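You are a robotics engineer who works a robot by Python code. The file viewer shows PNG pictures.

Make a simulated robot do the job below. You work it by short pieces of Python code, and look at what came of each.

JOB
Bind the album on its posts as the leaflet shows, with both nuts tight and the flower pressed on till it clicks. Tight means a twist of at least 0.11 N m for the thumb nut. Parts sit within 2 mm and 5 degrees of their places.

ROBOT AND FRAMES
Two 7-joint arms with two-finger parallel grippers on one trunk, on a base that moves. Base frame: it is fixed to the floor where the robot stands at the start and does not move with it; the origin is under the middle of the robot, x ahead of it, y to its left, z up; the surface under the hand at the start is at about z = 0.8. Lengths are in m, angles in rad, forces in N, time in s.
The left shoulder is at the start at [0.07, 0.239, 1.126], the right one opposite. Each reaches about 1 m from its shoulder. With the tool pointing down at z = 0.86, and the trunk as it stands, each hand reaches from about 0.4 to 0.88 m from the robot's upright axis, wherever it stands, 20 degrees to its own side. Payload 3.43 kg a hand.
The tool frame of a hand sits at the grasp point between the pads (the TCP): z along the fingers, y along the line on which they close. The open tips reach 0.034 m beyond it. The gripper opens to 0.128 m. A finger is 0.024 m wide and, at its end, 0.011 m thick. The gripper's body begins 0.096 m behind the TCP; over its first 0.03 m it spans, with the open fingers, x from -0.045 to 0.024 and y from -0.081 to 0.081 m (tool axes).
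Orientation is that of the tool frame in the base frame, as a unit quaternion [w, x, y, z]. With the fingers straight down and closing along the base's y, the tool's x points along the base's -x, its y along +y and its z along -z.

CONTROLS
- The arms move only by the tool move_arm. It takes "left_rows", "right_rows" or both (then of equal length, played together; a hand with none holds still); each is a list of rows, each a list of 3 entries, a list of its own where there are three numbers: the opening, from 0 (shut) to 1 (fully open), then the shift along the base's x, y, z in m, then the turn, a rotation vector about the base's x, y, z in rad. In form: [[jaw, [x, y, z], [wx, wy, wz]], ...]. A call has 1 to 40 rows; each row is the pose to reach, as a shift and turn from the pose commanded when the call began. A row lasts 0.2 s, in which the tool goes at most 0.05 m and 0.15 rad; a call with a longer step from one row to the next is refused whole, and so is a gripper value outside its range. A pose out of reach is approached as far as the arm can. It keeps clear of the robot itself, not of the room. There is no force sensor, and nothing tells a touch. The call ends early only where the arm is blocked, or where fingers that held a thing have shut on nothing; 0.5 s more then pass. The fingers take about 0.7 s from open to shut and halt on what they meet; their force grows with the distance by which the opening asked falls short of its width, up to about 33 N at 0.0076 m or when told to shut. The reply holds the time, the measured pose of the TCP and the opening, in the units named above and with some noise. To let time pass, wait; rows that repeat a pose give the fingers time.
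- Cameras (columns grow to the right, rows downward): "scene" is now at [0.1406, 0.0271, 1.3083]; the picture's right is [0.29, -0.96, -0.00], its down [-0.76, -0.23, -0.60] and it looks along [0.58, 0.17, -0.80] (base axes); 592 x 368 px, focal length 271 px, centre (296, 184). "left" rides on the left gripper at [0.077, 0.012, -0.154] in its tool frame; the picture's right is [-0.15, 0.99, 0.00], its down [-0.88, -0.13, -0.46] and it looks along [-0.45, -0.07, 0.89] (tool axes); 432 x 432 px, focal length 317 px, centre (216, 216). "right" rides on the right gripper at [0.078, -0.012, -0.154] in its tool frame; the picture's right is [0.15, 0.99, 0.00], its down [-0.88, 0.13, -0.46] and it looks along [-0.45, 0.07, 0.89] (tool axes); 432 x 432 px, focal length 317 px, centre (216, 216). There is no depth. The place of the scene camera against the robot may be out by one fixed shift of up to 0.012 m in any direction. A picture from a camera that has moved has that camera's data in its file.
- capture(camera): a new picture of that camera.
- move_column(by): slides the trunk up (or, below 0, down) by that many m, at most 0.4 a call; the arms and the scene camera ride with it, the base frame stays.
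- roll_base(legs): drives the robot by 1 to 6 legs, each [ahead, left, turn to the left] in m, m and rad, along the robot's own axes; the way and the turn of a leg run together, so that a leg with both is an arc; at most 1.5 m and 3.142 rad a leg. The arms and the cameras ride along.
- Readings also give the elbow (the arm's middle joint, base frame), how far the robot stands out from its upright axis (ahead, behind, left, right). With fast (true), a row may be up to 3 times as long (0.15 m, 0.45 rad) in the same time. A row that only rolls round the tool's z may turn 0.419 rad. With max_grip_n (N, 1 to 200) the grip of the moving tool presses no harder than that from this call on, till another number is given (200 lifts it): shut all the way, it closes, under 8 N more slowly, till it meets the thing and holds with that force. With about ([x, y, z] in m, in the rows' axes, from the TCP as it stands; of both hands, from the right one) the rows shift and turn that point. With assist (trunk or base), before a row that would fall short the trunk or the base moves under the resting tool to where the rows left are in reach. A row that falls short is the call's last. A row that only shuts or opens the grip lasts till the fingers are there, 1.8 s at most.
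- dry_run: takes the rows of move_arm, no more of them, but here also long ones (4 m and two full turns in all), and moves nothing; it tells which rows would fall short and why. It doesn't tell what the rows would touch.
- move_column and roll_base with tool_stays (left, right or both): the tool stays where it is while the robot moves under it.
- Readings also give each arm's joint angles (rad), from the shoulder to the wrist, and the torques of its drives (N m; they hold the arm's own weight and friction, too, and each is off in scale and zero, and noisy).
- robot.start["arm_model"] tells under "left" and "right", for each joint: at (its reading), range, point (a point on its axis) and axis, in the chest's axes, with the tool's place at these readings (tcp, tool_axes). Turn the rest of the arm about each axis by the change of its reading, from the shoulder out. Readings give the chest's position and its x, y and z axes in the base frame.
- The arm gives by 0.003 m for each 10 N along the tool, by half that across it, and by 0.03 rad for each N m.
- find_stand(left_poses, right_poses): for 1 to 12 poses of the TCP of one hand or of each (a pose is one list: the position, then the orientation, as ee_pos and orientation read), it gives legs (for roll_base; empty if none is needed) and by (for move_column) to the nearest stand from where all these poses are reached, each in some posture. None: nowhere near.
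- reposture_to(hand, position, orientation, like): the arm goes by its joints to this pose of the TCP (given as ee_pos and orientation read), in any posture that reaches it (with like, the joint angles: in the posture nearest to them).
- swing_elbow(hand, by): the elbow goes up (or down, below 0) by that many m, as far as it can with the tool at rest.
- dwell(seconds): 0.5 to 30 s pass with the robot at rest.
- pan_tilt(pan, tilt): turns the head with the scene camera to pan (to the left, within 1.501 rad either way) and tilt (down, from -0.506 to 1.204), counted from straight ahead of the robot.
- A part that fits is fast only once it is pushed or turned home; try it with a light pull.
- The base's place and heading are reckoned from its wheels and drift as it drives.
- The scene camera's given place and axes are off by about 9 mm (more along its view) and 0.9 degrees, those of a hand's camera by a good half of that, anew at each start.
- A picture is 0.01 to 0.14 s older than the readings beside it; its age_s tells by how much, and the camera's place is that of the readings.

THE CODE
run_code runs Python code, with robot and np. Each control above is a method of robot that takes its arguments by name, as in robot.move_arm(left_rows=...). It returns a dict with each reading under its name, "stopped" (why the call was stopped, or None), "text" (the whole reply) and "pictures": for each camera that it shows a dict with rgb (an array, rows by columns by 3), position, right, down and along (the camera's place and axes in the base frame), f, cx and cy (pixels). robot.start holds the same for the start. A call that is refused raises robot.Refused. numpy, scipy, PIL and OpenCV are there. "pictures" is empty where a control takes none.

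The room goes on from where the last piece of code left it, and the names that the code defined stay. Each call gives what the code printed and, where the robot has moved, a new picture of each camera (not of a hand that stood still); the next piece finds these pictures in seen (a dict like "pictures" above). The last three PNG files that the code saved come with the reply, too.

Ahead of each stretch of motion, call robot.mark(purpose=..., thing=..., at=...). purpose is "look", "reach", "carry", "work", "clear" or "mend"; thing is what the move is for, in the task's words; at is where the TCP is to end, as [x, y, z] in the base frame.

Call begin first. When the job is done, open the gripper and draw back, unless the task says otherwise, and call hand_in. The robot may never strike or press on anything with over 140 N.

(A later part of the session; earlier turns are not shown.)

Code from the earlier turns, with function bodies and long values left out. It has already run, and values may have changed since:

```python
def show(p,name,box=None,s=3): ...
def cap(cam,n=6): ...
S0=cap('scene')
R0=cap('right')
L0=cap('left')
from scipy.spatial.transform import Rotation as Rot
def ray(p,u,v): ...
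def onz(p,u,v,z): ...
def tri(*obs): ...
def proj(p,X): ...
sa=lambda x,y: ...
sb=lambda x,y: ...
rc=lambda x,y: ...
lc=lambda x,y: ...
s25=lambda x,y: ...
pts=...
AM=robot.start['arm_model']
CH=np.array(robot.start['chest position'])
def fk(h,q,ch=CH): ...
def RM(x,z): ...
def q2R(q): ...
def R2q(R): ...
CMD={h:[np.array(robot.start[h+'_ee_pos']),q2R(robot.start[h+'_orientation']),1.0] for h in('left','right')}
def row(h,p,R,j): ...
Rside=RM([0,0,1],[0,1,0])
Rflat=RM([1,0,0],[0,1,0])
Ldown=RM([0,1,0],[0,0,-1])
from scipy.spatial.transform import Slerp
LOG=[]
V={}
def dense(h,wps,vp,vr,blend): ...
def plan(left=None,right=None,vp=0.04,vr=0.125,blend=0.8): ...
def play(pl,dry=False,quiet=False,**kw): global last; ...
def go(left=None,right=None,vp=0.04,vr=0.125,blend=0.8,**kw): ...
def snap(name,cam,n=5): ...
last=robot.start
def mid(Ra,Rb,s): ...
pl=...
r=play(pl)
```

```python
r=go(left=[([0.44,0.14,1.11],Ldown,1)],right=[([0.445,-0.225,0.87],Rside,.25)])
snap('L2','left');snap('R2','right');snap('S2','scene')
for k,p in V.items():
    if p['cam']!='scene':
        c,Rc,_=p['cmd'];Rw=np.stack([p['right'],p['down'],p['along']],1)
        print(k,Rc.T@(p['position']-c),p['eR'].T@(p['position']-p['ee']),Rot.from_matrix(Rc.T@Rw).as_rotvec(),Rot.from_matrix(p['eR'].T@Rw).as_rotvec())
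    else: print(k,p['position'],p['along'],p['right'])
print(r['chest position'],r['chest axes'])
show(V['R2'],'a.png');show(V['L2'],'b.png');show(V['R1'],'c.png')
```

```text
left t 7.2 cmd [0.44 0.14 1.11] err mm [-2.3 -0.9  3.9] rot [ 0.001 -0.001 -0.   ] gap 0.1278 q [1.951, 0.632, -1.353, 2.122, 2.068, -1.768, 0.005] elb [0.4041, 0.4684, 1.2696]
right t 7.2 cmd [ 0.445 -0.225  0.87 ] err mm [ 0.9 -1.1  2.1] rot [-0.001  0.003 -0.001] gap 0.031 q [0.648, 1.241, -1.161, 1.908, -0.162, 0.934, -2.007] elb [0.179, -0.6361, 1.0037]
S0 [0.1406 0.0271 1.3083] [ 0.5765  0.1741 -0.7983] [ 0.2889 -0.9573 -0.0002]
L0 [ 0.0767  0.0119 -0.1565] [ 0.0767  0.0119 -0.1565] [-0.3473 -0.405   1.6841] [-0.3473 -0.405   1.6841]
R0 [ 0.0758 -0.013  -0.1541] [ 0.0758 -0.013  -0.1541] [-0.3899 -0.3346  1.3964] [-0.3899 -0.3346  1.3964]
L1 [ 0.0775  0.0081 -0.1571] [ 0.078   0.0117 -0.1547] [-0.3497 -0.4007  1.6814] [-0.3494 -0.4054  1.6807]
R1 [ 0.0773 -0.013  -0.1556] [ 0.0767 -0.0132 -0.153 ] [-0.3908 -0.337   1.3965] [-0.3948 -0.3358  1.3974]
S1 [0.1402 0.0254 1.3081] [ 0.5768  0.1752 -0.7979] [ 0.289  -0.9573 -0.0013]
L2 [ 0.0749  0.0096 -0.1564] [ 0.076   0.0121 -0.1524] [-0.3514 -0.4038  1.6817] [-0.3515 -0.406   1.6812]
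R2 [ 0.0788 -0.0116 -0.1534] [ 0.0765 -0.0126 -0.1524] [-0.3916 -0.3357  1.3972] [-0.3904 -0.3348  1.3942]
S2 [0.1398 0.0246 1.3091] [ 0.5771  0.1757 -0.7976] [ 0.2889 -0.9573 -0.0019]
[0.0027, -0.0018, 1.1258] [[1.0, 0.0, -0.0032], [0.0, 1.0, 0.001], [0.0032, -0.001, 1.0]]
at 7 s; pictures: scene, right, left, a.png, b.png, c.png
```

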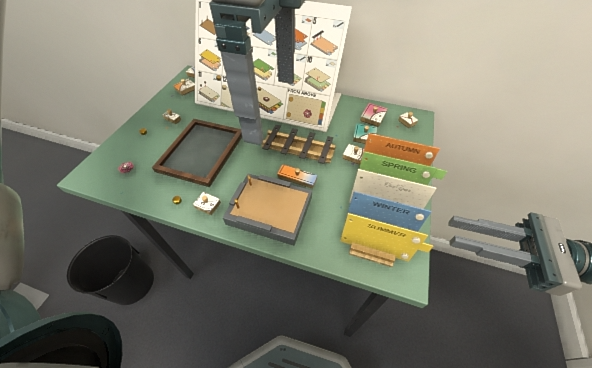

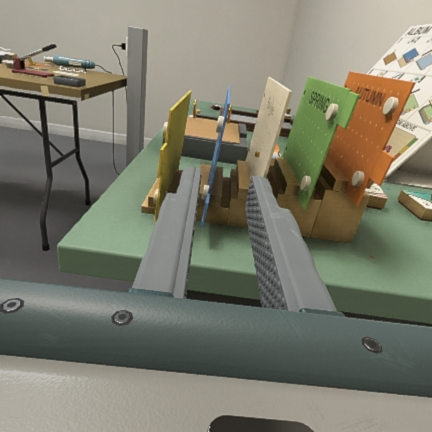

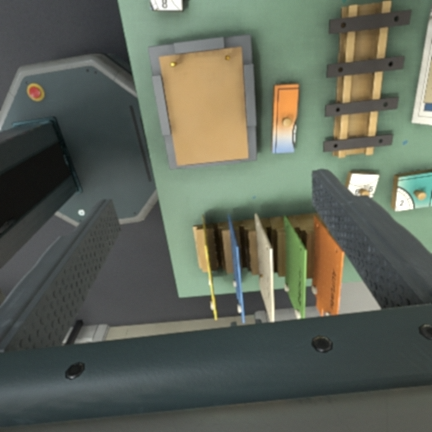

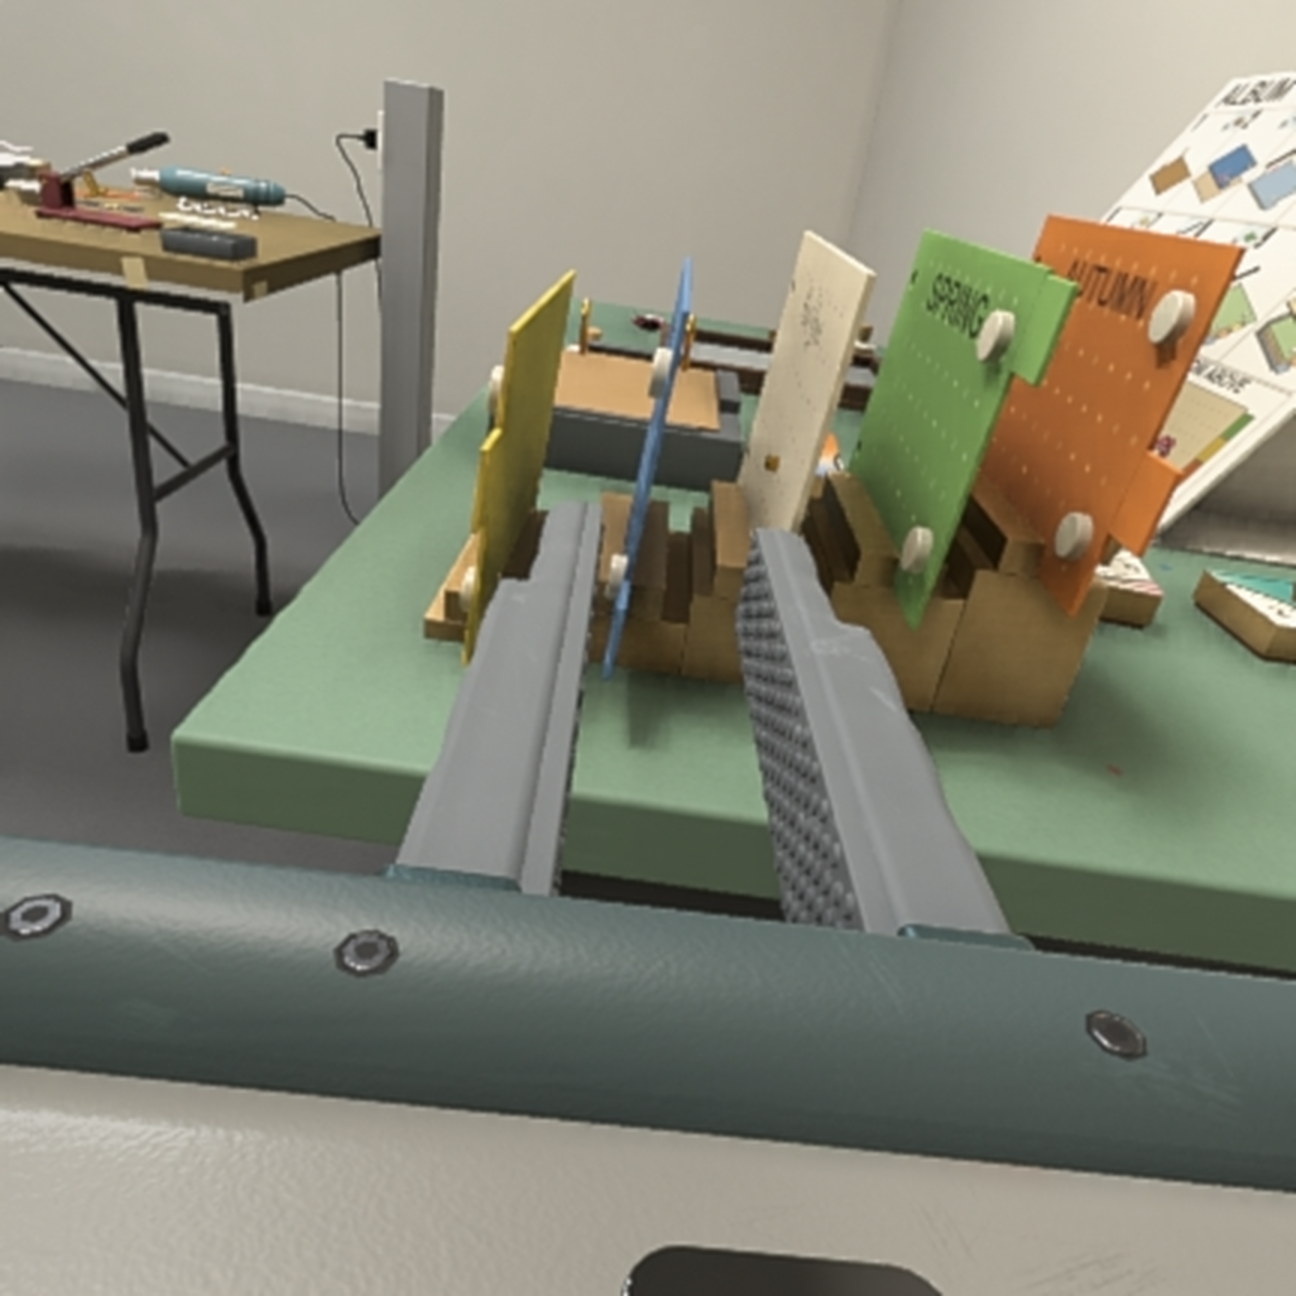

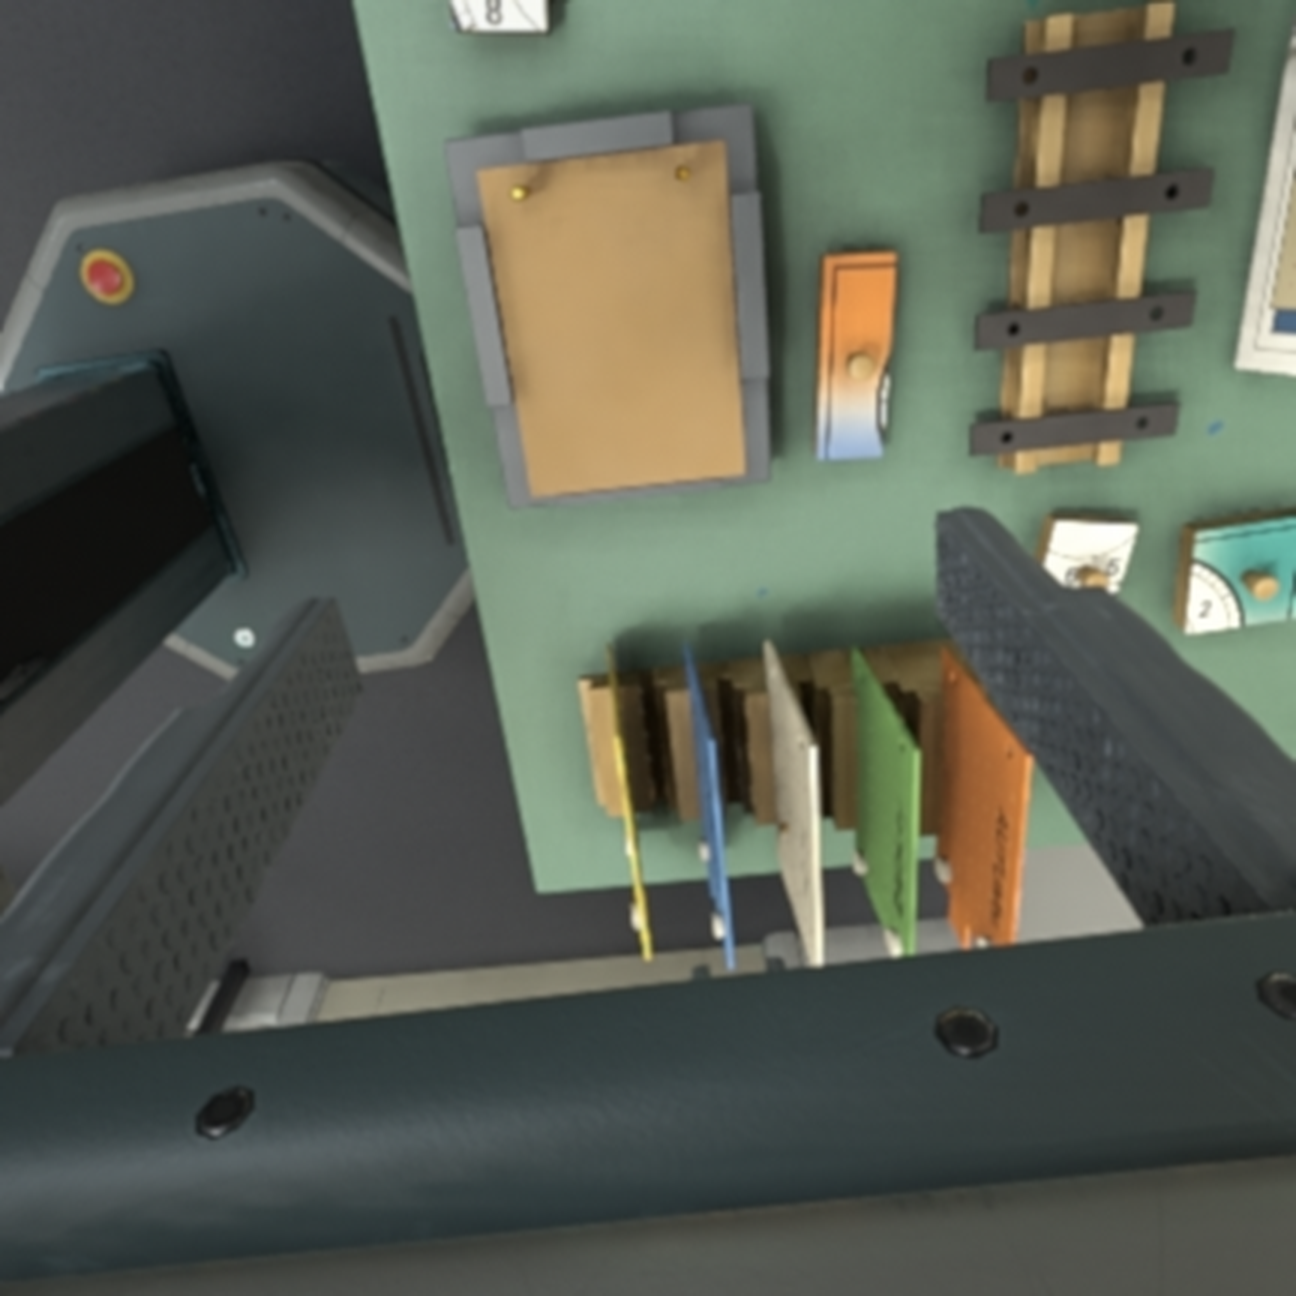

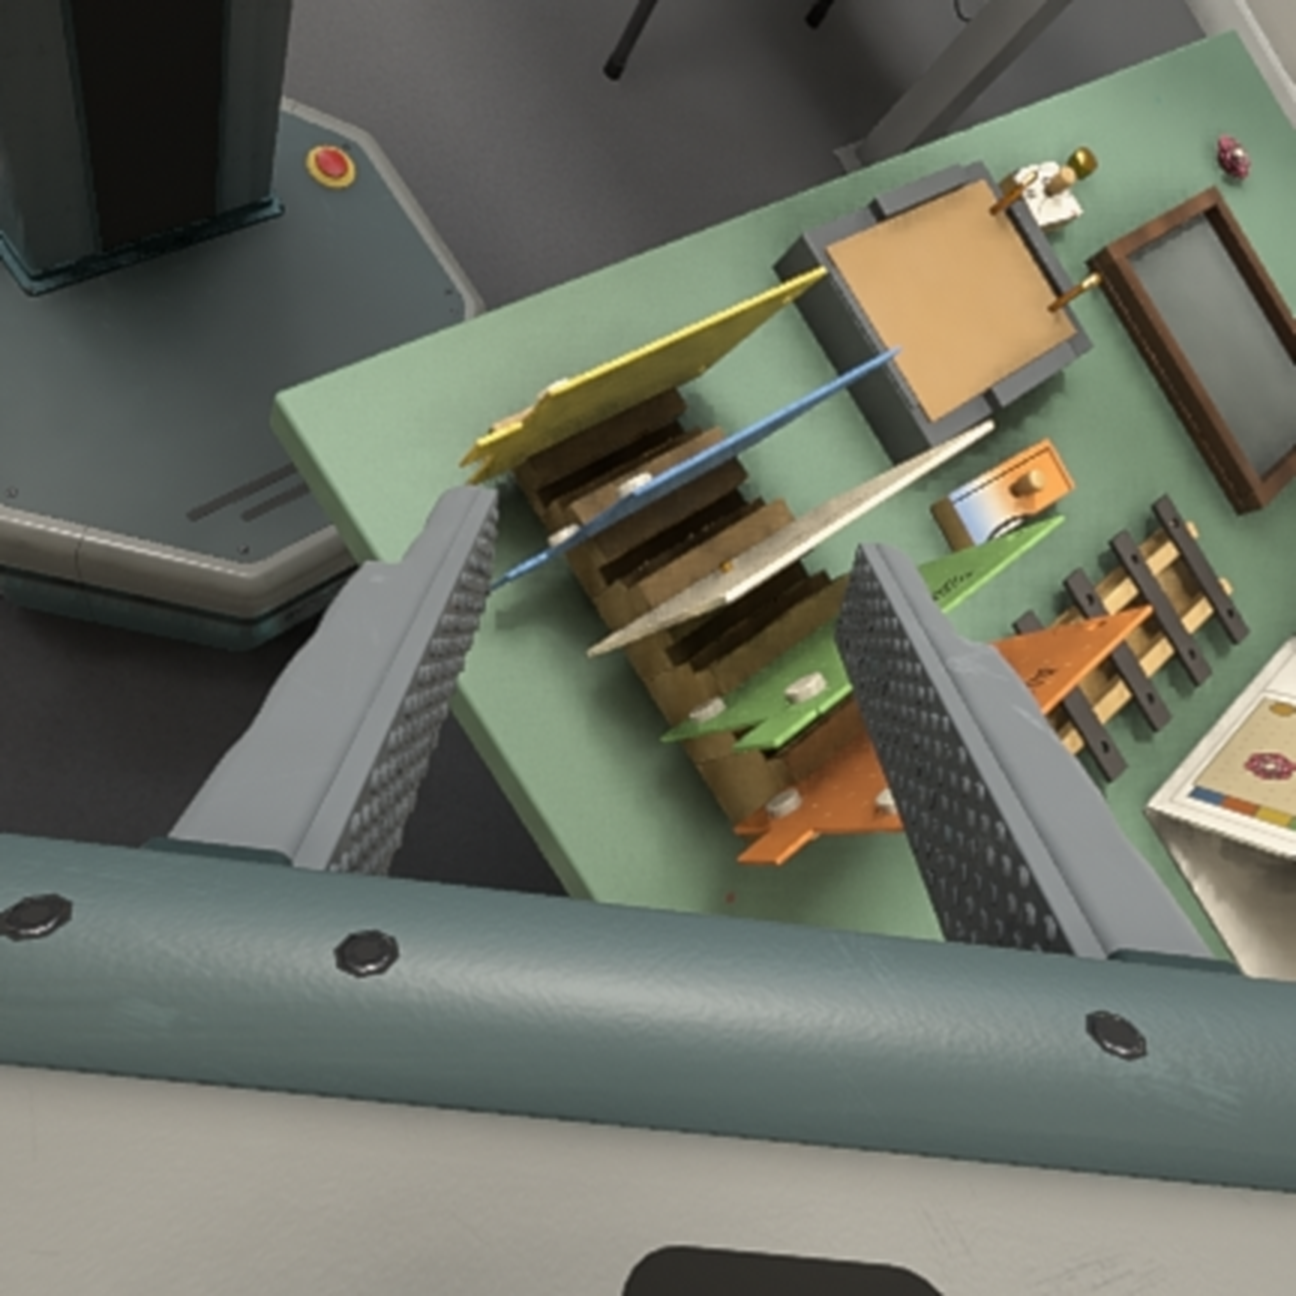

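```python
show(V['L1'],'a.png',(90,0,400,340),4);show(V['S2'],'b.png',(100,80,540,290),3.5);show(V['R0'],'c.png',None,3)
```

```text
at 7 s; pictures: a.png, b.png, c.png
```

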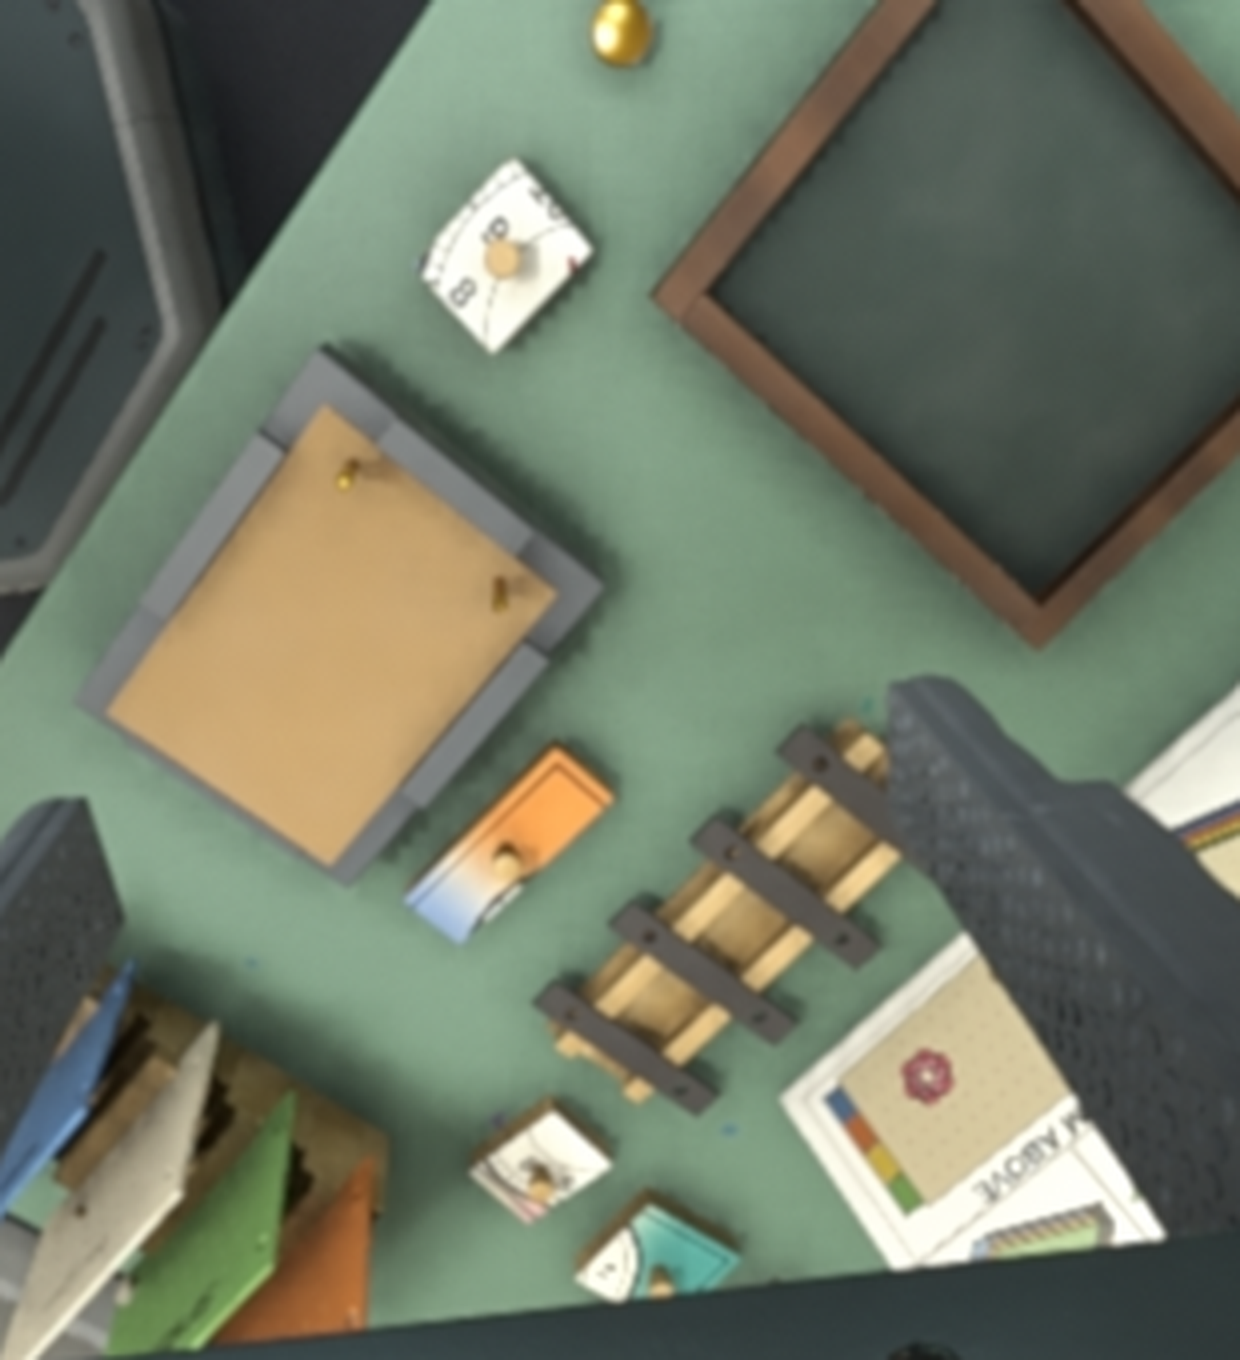

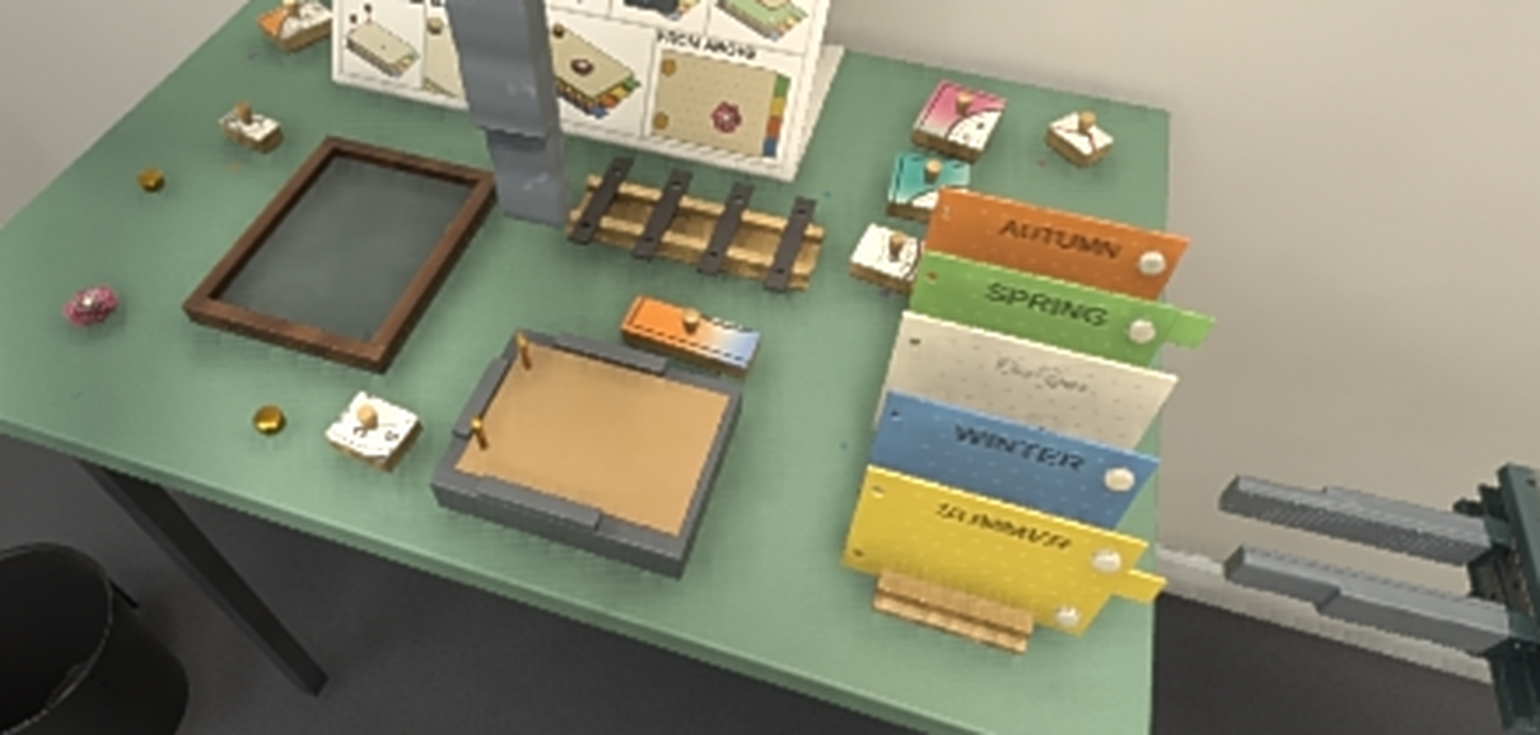

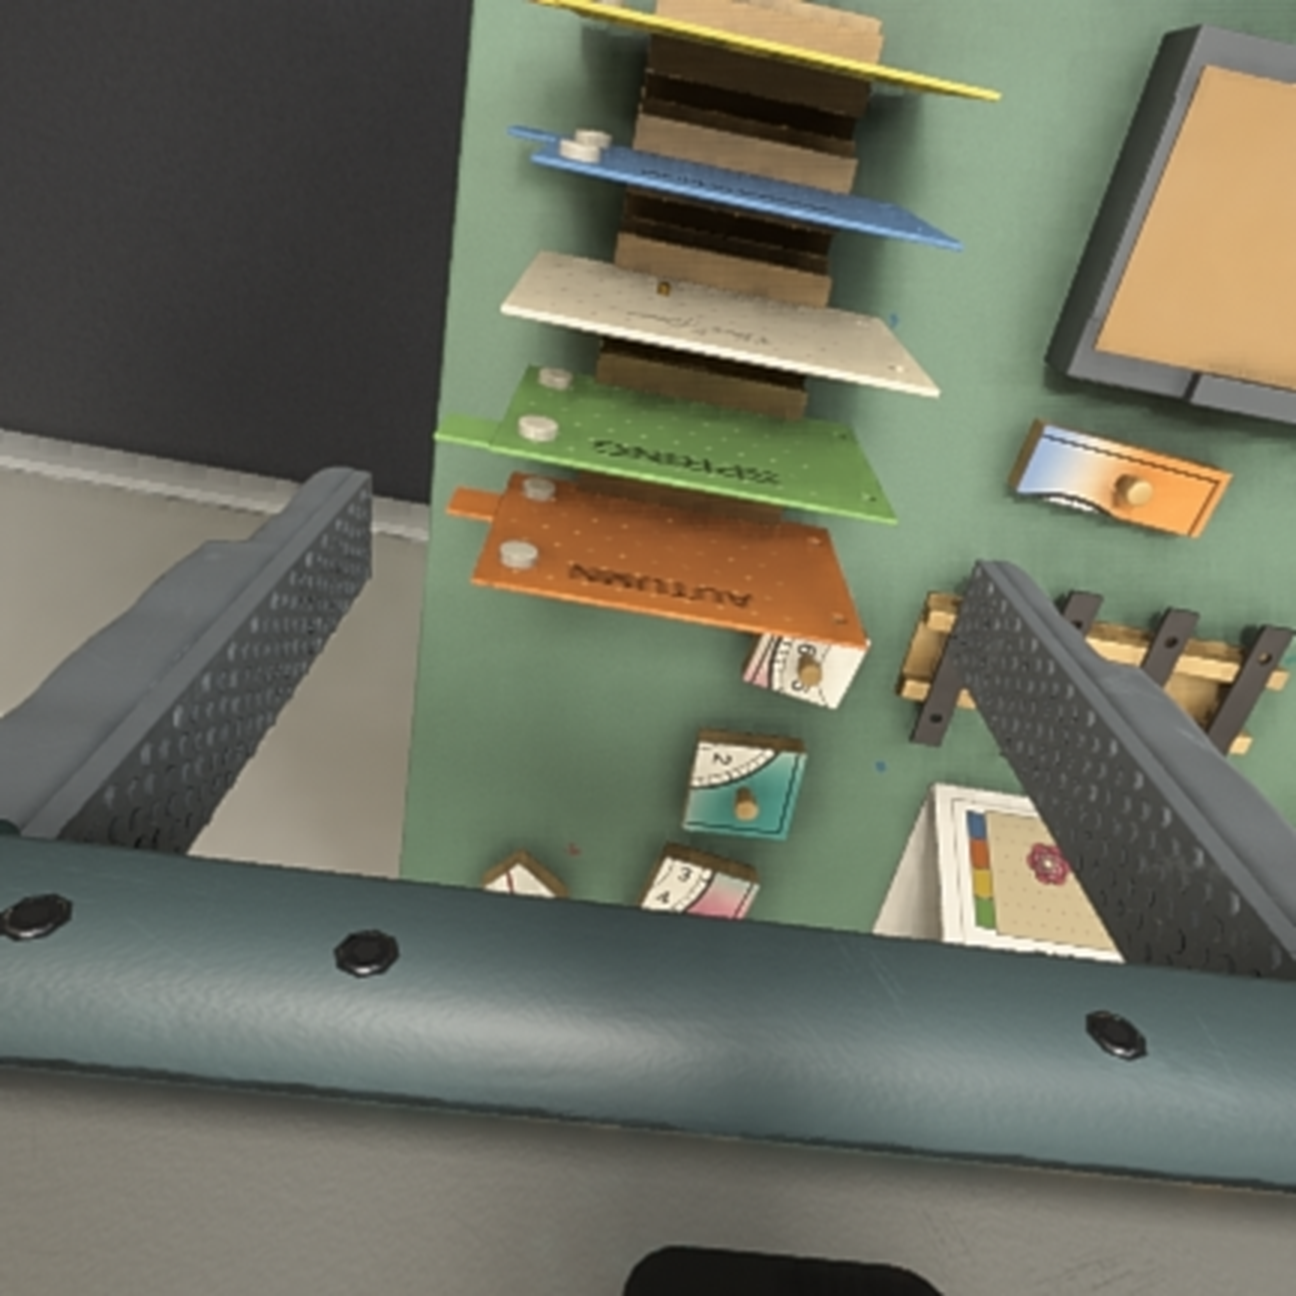

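```python
from scipy.optimize import least_squares
OBS=[]  # (view,point,u,v)
def add(view,o,s,**k):
    for n,(x,y) in k.items(): OBS.append((view,n,o[0]+x/s,o[1]+y/s))
add('S0',(205,115),9,bNR=(806,1063),bFR=(938,708),bNL=(230,888),pNb=(305,838),pFb=(416,632),s4f=(1127,232),s1n=(567,263),s2n=(728,305),s1f=(645,125),s3n=(897,343),s2f=(803,160),s3f=(962,197),knob=(838,495),leafR=(1100,150),dot1=(1232,833),dot2=(1187,183))
add('S0',(325,115),8,orTL=(362,148),orTR=(930,265),grTL=(315,292),grTab=(990,450),cvTL=(277,432),cvTR=(905,583),blTL=(240,615),blTR=(860,770),yeTL=(196,787),yeTR=(835,963),orH=(372,205),grH=(336,352),dot3=(586,93))
add('S0',(0,0),2.5,nut1=(442,498),nut2=(358,327),flower=(316,413),tabNR=(1072,758))
add('S2',(100,80),3.5,bNR=(673,535),bFR=(729,398),bNL=(454,467),knob=(691,316),knob9=(367,413),nut1=(269,419),nut2=(151,179),flower=(89,301),orTL=(941,189),orTR=(1190,239),cvTL=(905,313),cvTR=(1177,377),blTR=(1159,458),yeTL=(870,467),yeTR=(1147,542),leafR=(793,180),leafL=(333,79),dot1=(844,445),dot2=(828,194),dot3=(1042,162),frNR=(380,357),frNL=(184,305))
add('R0',(130,0),4.5,bNR=(1225,98),bFR=(1058,524),orTL=(718,964),orTR=(124,873),grTL=(760,782),grTab=(68,655),cvTL=(824,590),cvTR=(167,463),blTL=(858,372),blTR=(213,237),yeTL=(915,145),orH=(675,928),grH=(720,746),s4f=(819,1077),s1n=(1312,986),s2n=(1172,962),knob=(1122,740),leafR=(817,1178),dot1=(756,480),dot2=(737,1150),dot3=(275,1273),stud=(410,432),grBR=(210,550),cvBR=(228,379),orBR=(185,710),blTab=(178,195))
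add('R1',(0,0),3,bNR=(827,247),bFR=(933,420),bNL=(985,180),bFL=(1078,333),pNb=(994,211),pFb=(1052,307),pFt=(1099,279),yeTL=(825,270),blTL=(898,351),cvTL=(993,425),grTL=(1063,518),orTL=(1150,609),grBR=(663,739),orBR=(735,830),cvBR=(589,654),s4f=(1107,745),s3f=(1152,700),s2f=(1192,655),s1f=(1231,613),leafR=(1146,806),dot3=(731,897),knob=(1031,480),knob9=(1066,176),nut1=(1082,161),flower=(1239,155),tabNR=(276,395),stud=(726,566))
add('R2',(0,0),3,bFR=(720,428),pNb=(583,352),pNt=(586,299),pFb=(687,367),pFt=(692,314),yeTL=(573,271),yeTR=(512,325),blTL=(688,258),cvTL=(808,232),cvTR=(873,273),grTL=(927,230),grTab=(1078,283),orTL=(1049,216),orTR=(1243,249),grBR=(915,628),orBR=(1071,616),tabNR=(173,733),dot3=(1115,770),stud=(770,463),grH=(914,276),blTab=(607,678))
add('L0',(0,0),3,bNR=(52,262),bFR=(133,485),bNL=(364,224),bFL=(414,455),pNb=(352,276),pFb=(386,418),s1n=(490,670),s2n=(400,678),s1f=(508,766),s2f=(424,775),nut1=(694,201),nut2=(1143,508),flower=(1081,261),knob=(253,577),knob9=(533,250),leafR=(316,836),leafL=(994,775),dot1=(26,495),frNR=(600,347),frNL=(927,310))
add('L1',(90,0),4,bNR=(106,714),bFR=(332,866),bNL=(325,404),bFL=(557,594),pNt=(344,481),pFt=(499,604),s1n=(821,763),s2n=(733,851),s3n=(651,935),s4n=(571,1013),s2f=(842,939),s3f=(760,1017),s4f=(682,1090),knob=(505,862),knob9=(503,258),nut1=(621,32),leafR=(781,1099),dot1=(251,962),dot2=(729,1130),frNR=(650,295),stud=(80,1210),cvTL=(180,1197),grH=(261,1248),cvBL=(217,1023),grBL=(293,1093),blBL=(132,962))
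add('L2',(0,0),3,bNR=(531,497),bFR=(745,473),bNL=(478,171),bFL=(724,141),pNt=(519,192),pFt=(684,173),s1n=(1031,75),s2n=(1022,208),s3n=(1014,329),s4n=(1007,437),s1f=(1189,56),s2f=(1172,191),s3f=(1157,313),s4f=(1142,422),knob=(863,365),leafR=(1236,367),dot1=(762,592),dot2=(1215,428),cvTL=(814,747),grTL=(918,750),orTL=(1030,757),blTL=(712,740),yeTR=(648,959),grH=(903,747),orH=(1010,754),cvBL=(767,641),grBL=(855,647),blBL=(686,645),tabNR=(537,893),stud=(783,827))
# finger corners: (cam, tool point, u, v)
FO=[('right',[.012,-.064,.034],370,474),('right',[-.012,-.064,.034],371,575),('right',[.012,.064,.034],978,561),('right',[-.012,.064,.034],948,655),
('right',[.012,-.0381,.034],497,489),('right',[.012,.0381,.034],860,545),('right',[-.012,.0381,.034],836,635),('right',[.012,-.0155,.034],601,504),('right',[.012,.0155,.034],757,528),
('left',[.012,-.064,.034],334,598),('left',[-.012,-.064,.034],362,688),('left',[.012,.064,.034],937,513),('left',[-.012,.064,.034],938,615)]
NOM={'left':(np.array([.077,.012,-.154]),Rot.from_rotvec([-0.3494,-0.4055,1.682]).as_matrix()),'right':(np.array([.0775,-.0124,-.1537]),Rot.from_rotvec([-0.3917,-0.335,1.396]).as_matrix())}
def Rw(p):
    U,_,Vt=np.linalg.svd(np.stack([p['right'],p['down'],p['along']],1));return U@Vt
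def corr(o,R,c): return o+R@c[:3],R@Rot.from_rotvec(c[3:6]).as_matrix()
def pj(o,R,X,f,cx,cy,k=0):
    d=(np.asarray(X)-o)@R;xy=d[...,:2]/d[...,2:3]
    xy=xy*(1+k*(xy**2).sum(-1,keepdims=True))
    return xy*f+[cx,cy]
cams=['scene','left','right']
def BA(intr=False,fing=1.0,sv=(.0007,.002)):
    views=sorted({o[0] for o in OBS});names=sorted({o[1] for o in OBS if sum(q[1]==o[1] for q in OBS)>1})
    X0=np.array([tri(*[(V[v],u,w) for v,n,u,w in OBS if n==nm])[0] for nm in names])
    G={v:([names.index(o[1]) for o in OBS if o[0]==v and o[1] in names],np.array([o[2:] for o in OBS if o[0]==v and o[1] in names])) for v in views}
    nv=len(views);RW={v:Rw(V[v]) for v in views}
    def un(x): return x[:24].reshape(3,8),x[24:24+6*nv].reshape(nv,6),x[24+6*nv:].reshape(-1,3)
    def res(x,det=False):
        C,D,X=un(x);out=[];dd={};poses={}
        for i,v in enumerate(views):
            p=V[v];c=C[cams.index(p['cam'])];o,R=corr(*corr(p['position'],RW[v],D[i]),c)
            e=pj(o,R,X[G[v][0]],p['f']*(1+c[6]),p['cx'],p['cy'],c[7])-G[v][1];out.append(e.ravel()/.5);dd[v]=e;poses[v]=(o,R)
        ef=[]
        for cm,T,u,w in FO:
            c=C[cams.index(cm)];ef.append(pj(*corr(*NOM[cm],c),T,317.4*(1+c[6]),216,216,c[7])-[u/3,w/3])
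        if det: return dd,np.array(ef),poses
        out.append(np.ravel(ef)*fing)
        si=[.02,.05] if intr else [1e-5,1e-5]
        out+=[C[0]/([.01]*3+[.012]*3+si),C[1]/([.004]*3+[.008]*3+si),C[2]/([.004]*3+[.008]*3+si),(D/([sv[0]]*3+[sv[1]]*3)).ravel()]
        return np.concatenate(out)
    s=least_squares(res,np.r_[np.zeros(24+6*nv),X0.ravel()],loss='soft_l1',f_scale=2,x_scale=.001)
    C,D,X=un(s.x);dd,ef,poses=res(s.x,True)
    print('cost',s.cost);print(C)
    for i,v in enumerate(views):
        e=np.linalg.norm(dd[v],axis=1);print(v,'rms %.2f'%np.sqrt((e**2).mean()),(D[i]*1000).round(1),[(names[G[v][0][j]],round(e[j],1)) for j in np.where(e>1.3)[0]])
    print('fing',ef.round(1).tolist())
    return dict(zip(cams,C)),dict(zip(names,X)),poses
CAL,PT,POS=BA(True,0.01);CAL,PT,POS=BA(False,0.01)
for k,v in PT.items(): print(k,v)
```

```text
cost 949.8705045924539
[[ 0.0087 -0.0051  0.0016  0.0051  0.0059  0.0113 -0.0137 -0.0011]
 [-0.0006 -0.0054 -0.004   0.0043  0.0079  0.004   0.0017 -0.0037]
 [-0.0031 -0.0004 -0.0017 -0.0088 -0.0019 -0.0027 -0.0004 -0.006 ]]
L0 rms 0.29 [-0.2 -0.2  0.1  0.6 -0.6  0.2] []
L1 rms 0.36 [ 0.2  0.3  0.1 -1.   1.1  0.4] []
L2 rms 0.33 [-0.  -0.2 -0.3  0.7 -0.  -0.4] []
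R0 rms 19.75 [0.1 0.2 0.3 0.2 1.2 2.8] [('dot3', np.float64(100.7))]
R1 rms 2.80 [ 0.1 -0.3  0.1  0.8  0.2 -1.6] [('dot3', np.float64(14.4))]
R2 rms 0.50 [-0.3  0.1 -0.5 -1.5 -1.6 -1. ] [('dot3', np.float64(1.5))]
S0 rms 9.17 [-0.   0.1  0.   0.5 -0.1  0.4] [('dot3', np.float64(52.6))]
S2 rms 11.27 [ 0.1 -0.1  0.  -0.3  0.3 -0.2] [('dot3', np.float64(52.8))]
fing [[-1.0, -0.7], [-1.8, 1.2], [-2.2, -1.0], [-2.9, 0.3], [-1.2, 0.2], [-2.2, -1.3], [-3.0, 1.9], [0.4, 0.4], [-2.8, -0.6], [1.5, -1.8], [2.4, 0.2], [-0.0, -1.8], [0.1, -1.2]]
cost 952.062292017393
[[ 0.0088 -0.004  -0.0055  0.0068  0.0055  0.0111 -0.     -0.    ]
 [-0.0007 -0.005  -0.0032  0.0051  0.0074  0.0042  0.     -0.    ]
 [-0.0035 -0.0003 -0.0022 -0.0079 -0.0008 -0.0028  0.     -0.    ]]
L0 rms 0.29 [-0.2 -0.2  0.2  0.7 -0.9  0.4] []
L1 rms 0.36 [ 0.2  0.3  0.2 -1.1  1.1  0.4] []
L2 rms 0.33 [-0.  -0.2 -0.5  0.6  0.2 -0.5] []
R0 rms 19.67 [0.1 0.3 0.2 0.3 1.5 3.1] [('dot3', np.float64(100.3))]
R1 rms 2.88 [ 0.1 -0.4  0.2  0.7  0.3 -1.6] [('dot3', np.float64(14.8))]
R2 rms 0.52 [-0.3  0.1 -0.5 -1.6 -1.9 -1.2] [('dot3', np.float64(1.5))]
S0 rms 9.16 [-0.   0.1  0.   0.5 -0.1  0.5] [('dot3', np.float64(52.6))]
S2 rms 11.26 [ 0.1 -0.1 -0.  -0.3  0.2 -0.2] [('dot3', np.float64(52.8))]
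fing [[-0.5, -0.6], [-1.3, 1.2], [-2.0, -1.0], [-2.8, 0.3], [-0.7, 0.4], [-2.0, -1.2], [-2.8, 2.0], [0.8, 0.5], [-2.5, -0.5], [1.5, -2.2], [2.5, -0.0], [0.5, -2.3], [0.6, -1.5]]
bFL [0.4863 0.2257 0.8344]
bFR [0.4809 0.0878 0.8332]
bNL [0.3857 0.2302 0.8336]
bNR [0.3799 0.0917 0.8333]
blBL [ 0.4413 -0.0011  0.8261]
blTL [ 0.4487 -0.0037  0.9157]
blTR [ 0.4435 -0.1378  0.9168]
blTab [ 0.4368 -0.1575  0.8229]
cvBL [0.4827 0.0005 0.8365]
cvBR [ 0.478  -0.1402  0.8306]
cvTL [ 0.4905 -0.0032  0.9317]
cvTR [ 0.4851 -0.1418  0.9316]
dot1 [0.4853 0.0118 0.8009]
dot2 [0.7145 0.0665 0.8017]
dot3 [ 0.6169 -0.1103  0.7862]
flower [0.4498 0.5449 0.8138]
frNL [0.4593 0.4725 0.8212]
frNR [0.4528 0.3204 0.8225]
grBL [ 0.5252 -0.0059  0.8437]
grBR [ 0.5205 -0.1402  0.842 ]
grH [ 0.5293 -0.0141  0.9235]
grTL [ 0.5319 -0.0068  0.9382]
grTab [ 0.5258 -0.1591  0.9375]
knob [0.5367 0.1287 0.8322]
knob9 [0.4065 0.3001 0.8337]
leafL [0.733  0.511  0.8095]
leafR [0.7185 0.0963 0.8062]
nut1 [0.3985 0.373  0.8086]
nut2 [0.5753 0.5845 0.8112]
orBR [ 0.5618 -0.1421  0.8529]
orH [ 0.5705 -0.0163  0.9351]
orTL [ 0.5729 -0.0089  0.9494]
orTR [ 0.5683 -0.1426  0.9494]
pFb [0.4674 0.2176 0.8348]
pFt [0.4672 0.217  0.8658]
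pNb [0.4045 0.2198 0.8344]
pNt [0.4039 0.2197 0.865 ]
s1f [0.6757 0.2286 0.8201]
s1n [0.6131 0.2315 0.8185]
s2f [0.6746 0.179  0.8192]
s2n [0.6109 0.182  0.8184]
s3f [0.6728 0.1294 0.8193]
s3n [0.6096 0.1318 0.8173]
s4f [0.6699 0.0801 0.82  ]
s4n [0.6076 0.0814 0.8161]
stud [ 0.4791 -0.0915  0.8692]
tabNR [ 0.3274 -0.1738  0.7996]
yeTL [ 0.407  -0.0017  0.9054]
yeTR [ 0.4013 -0.1355  0.9062]
at 7 s; pictures: none, as the robot has not moved
```

```python
OBS=[(v,'dot4' if n=='dot3' and v in('R1','R2') else n,u,w) for v,n,u,w in OBS]
CAL,PT,POS=BA(False,0.7)
print({k:v.round(4).tolist() for k,v in PT.items()})
def fix(p):
    q=dict(p);o,R=corr(p['position'],Rw(p),CAL[p['cam']]);q.update(position=o,right=R[:,0],down=R[:,1],along=R[:,2]);return q
def toolcam(h):
    o,R=corr(*NOM[h],CAL[h]);return dict(position=o,right=R[:,0],down=R[:,1],along=R[:,2],f=317.4,cx=216,cy=216)
def toolpose(p):
    o,R=NOM[p['cam']];Rt=Rw(p)@R.T;return p['position']-Rt@o,Rt
for cm,T,u,w in FO: print(cm,T,onz(toolcam(cm),u/3,w/3,.034))
for k,p in V.items():
    if p['cam']!='scene': t,Rt=toolpose(p);print(k,(t-p['cmd'][0])*1000,(p['ee']-t)*1000,Rot.from_matrix(Rt@p['cmd'][1].T).as_rotvec())
```

```text
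cost 78.27364019156153
[[ 0.0087 -0.0033 -0.0045  0.0072  0.0058  0.0112 -0.     -0.    ]
 [ 0.0001 -0.0061 -0.0023  0.004   0.0065  0.0045  0.     -0.    ]
 [-0.004  -0.0003 -0.0015 -0.0081 -0.0023 -0.0004  0.     -0.    ]]
L0 rms 0.30 [-0.4 -0.1  0.4  0.4 -1.2  0.3] []
L1 rms 0.37 [ 0.1  0.4  0.2 -1.3  0.8  0.5] []
L2 rms 0.33 [-0.2 -0.1 -0.7  0.5 -0.  -0.2] []
R0 rms 0.41 [ 0.6 -0.1  0.   0.5  2.1  1.6] []
R1 rms 0.44 [ 0.1 -0.3  0.1  1.   0.9 -1.4] []
R2 rms 0.39 [ 0.1  0.5 -0.5 -2.2 -1.4  0.1] []
S0 rms 0.49 [-0.1  0.1 -0.   0.5 -0.   0.5] []
S2 rms 0.50 [ 0.1 -0.1 -0.  -0.3  0.2 -0.2] []
fing [[0.4, -0.6], [-0.4, 1.4], [-0.4, -1.3], [-1.2, 0.1], [0.3, 0.3], [-0.5, -1.5], [-1.4, 1.8], [1.9, 0.4], [-1.2, -0.7], [0.1, -0.8], [1.2, 1.4], [-0.0, -1.1], [0.1, -0.2]]
{'bFL': [0.4866, 0.2258, 0.8331], 'bFR': [0.481, 0.0877, 0.8321], 'bNL': [0.3859, 0.2303, 0.8325], 'bNR': [0.38, 0.0918, 0.8323], 'blBL': [0.4414, -0.0011, 0.8252], 'blTL': [0.4488, -0.0037, 0.9147], 'blTR': [0.4434, -0.1379, 0.916], 'blTab': [0.4365, -0.1576, 0.8225], 'cvBL': [0.4827, 0.0005, 0.8356], 'cvBR': [0.4777, -0.1404, 0.8297], 'cvTL': [0.4906, -0.0032, 0.9306], 'cvTR': [0.485, -0.1419, 0.9307], 'dot1': [0.4854, 0.0117, 0.8], 'dot2': [0.7147, 0.0662, 0.8007], 'dot3': [0.7938, -0.0945, 0.804], 'dot4': [0.597, -0.1357, 0.8002], 'flower': [0.4503, 0.545, 0.8124], 'frNL': [0.4596, 0.4726, 0.82], 'frNR': [0.4531, 0.3205, 0.8212], 'grBL': [0.5252, -0.0059, 0.8429], 'grBR': [0.5201, -0.1404, 0.8412], 'grH': [0.5294, -0.0142, 0.9223], 'grTL': [0.532, -0.0068, 0.9371], 'grTab': [0.5256, -0.1593, 0.9364], 'knob': [0.537, 0.1286, 0.8311], 'knob9': [0.4068, 0.3002, 0.8325], 'leafL': [0.7332, 0.5108, 0.8086], 'leafR': [0.7188, 0.096, 0.8048], 'nut1': [0.3989, 0.3731, 0.8074], 'nut2': [0.5756, 0.5843, 0.8102], 'orBR':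 [0.5614, -0.1423, 0.8519], 'orH': [0.5706, -0.0164, 0.934], 'orTL': [0.5731, -0.0089, 0.9481], 'orTR': [0.5682, -0.1427, 0.9482], 'pFb': [0.4676, 0.2176, 0.8336], 'pFt': [0.4674, 0.2172, 0.8646], 'pNb': [0.4047, 0.2199, 0.8334], 'pNt': [0.4041, 0.2199, 0.8641], 's1f': [0.6762, 0.2284, 0.8185], 's1n': [0.6134, 0.2314, 0.8174], 's2f': [0.675, 0.1787, 0.8176], 's2n': [0.6112, 0.1819, 0.8173], 's3f': [0.6732, 0.1291, 0.8178], 's3n': [0.6098, 0.1317, 0.8162], 's4f': [0.6701, 0.0798, 0.8187], 's4n': [0.6077, 0.0813, 0.8152], 'stud': [0.479, -0.0917, 0.8683], 'tabNR': [0.3271, -0.1736, 0.7994], 'yeTL': [0.407, -0.0018, 0.9046], 'yeTR': [0.4013, -0.1354, 0.9056]}
right [0.012, -0.064, 0.034] [ 0.0116 -0.0642  0.034 ]
right [-0.012, -0.064, 0.034] [-0.011  -0.0637  0.034 ]
right [0.012, 0.064, 0.034] [0.0112 0.0645 0.034 ]
right [-0.012, 0.064, 0.034] [-0.0118  0.0648  0.034 ]
right [0.012, -0.0381, 0.034] [ 0.0122 -0.0383  0.034 ]
right [0.012, 0.0381, 0.034] [0.0111 0.0387 0.034 ]
right [-0.012, 0.0381, 0.034] [-0.0105  0.0387  0.034 ]
right [0.012, -0.0155, 0.034] [ 0.0121 -0.0167  0.034 ]
right [0.012, 0.0155, 0.034] [0.0116 0.0163 0.034 ]
left [0.012, -0.064, 0.034] [ 0.0114 -0.0642  0.034 ]
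left [-0.012, -0.064, 0.034] [-0.0108 -0.0645  0.034 ]
left [0.012, 0.064, 0.034] [0.0113 0.064  0.034 ]
left [-0.012, 0.064, 0.034] [-0.0122  0.064   0.034 ]
L0 [ 0.0323 -0.3697  2.3216] [-0.0323  0.3697 -2.3216] [-0.0004  0.0018 -0.0021]
R0 [ 1.4881 -0.7776  0.2556] [-1.4881  0.7776 -0.2556] [-0.0009  0.0014 -0.0004]
L1 [-2.9714 -1.6669  2.8394] [ 0.8714 -0.5331 -0.7394] [ 0.0039 -0.0003  0.0017]
R1 [ 0.2113 -2.0353  0.7437] [-0.2113  0.4353  1.3563] [-0.0019  0.0007  0.0001]
L2 [-2.0112 -2.1568  2.3986] [-0.2888  1.2568  1.5014] [-0.0003 -0.0021  0.0008]
R2 [0.6687 0.2807 1.2408] [ 0.2313 -1.3807  0.8592] [-0.0003  0.0013  0.0002]
at 7 s; pictures: none, as the robot has not moved
```

```python
Rz=lambda a:Rot.from_rotvec([0,0,a]).as_matrix()
YAW=-0.04
U=Rz(YAW)@[0,1,0];Wv=Rz(YAW)@[np.sin(.072),0,np.cos(.072)]
Rpick=RM(Wv,U)
def off(h):
    p=last['pictures'].get(h) if last.get('pictures') else None
    if p is None: p=robot.capture(camera=h)['pictures'][h]
    p=dict(p);p['cam']=h;t,Rt=toolpose(p)
    return (t+np.array(last[h+'_ee_pos']))/2-CMD[h][0]
EDGE={'blue':PT['blTR']-.0475*Wv,'orange':PT['orTR']-.0475*Wv,'yellow':PT['yeTR']-.0475*Wv,'green':PT['grBR']+.0475*Wv,'cover':PT['cvTR']-.05*Wv}
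print(EDGE)
oR=np.array([.0007,-.0005,.001])
g=EDGE['blue']-.008*U-oR
robot.mark(purpose='reach',thing='blue page',at=g.tolist())
r=go(right=[(g-.05*U,Rpick,.17),(g,Rpick,.17)],vp=.025)
snap('R3','right');show(V['R3'],'a.png',(100,20,340,300),4)
```

```text
{'blue': array([ 0.44  , -0.1377,  0.8687]), 'orange': array([ 0.5648, -0.1426,  0.9008]), 'yellow': array([ 0.3979, -0.1352,  0.8582]), 'green': array([ 0.5235, -0.1405,  0.8886]), 'cover': array([ 0.4814, -0.1418,  0.8808])}
right t 8.8 cmd [ 0.439  -0.1452  0.8677] err mm [ 0.2 -2.2 -0.1] rot [ 0.001 -0.003 -0.003] gap 0.0217 q [0.675, 1.147, -1.223, 2.046, -0.192, 0.67, -1.936] elb [0.2043, -0.6171, 0.9702]
at 9 s; pictures: scene, right, a.png
```

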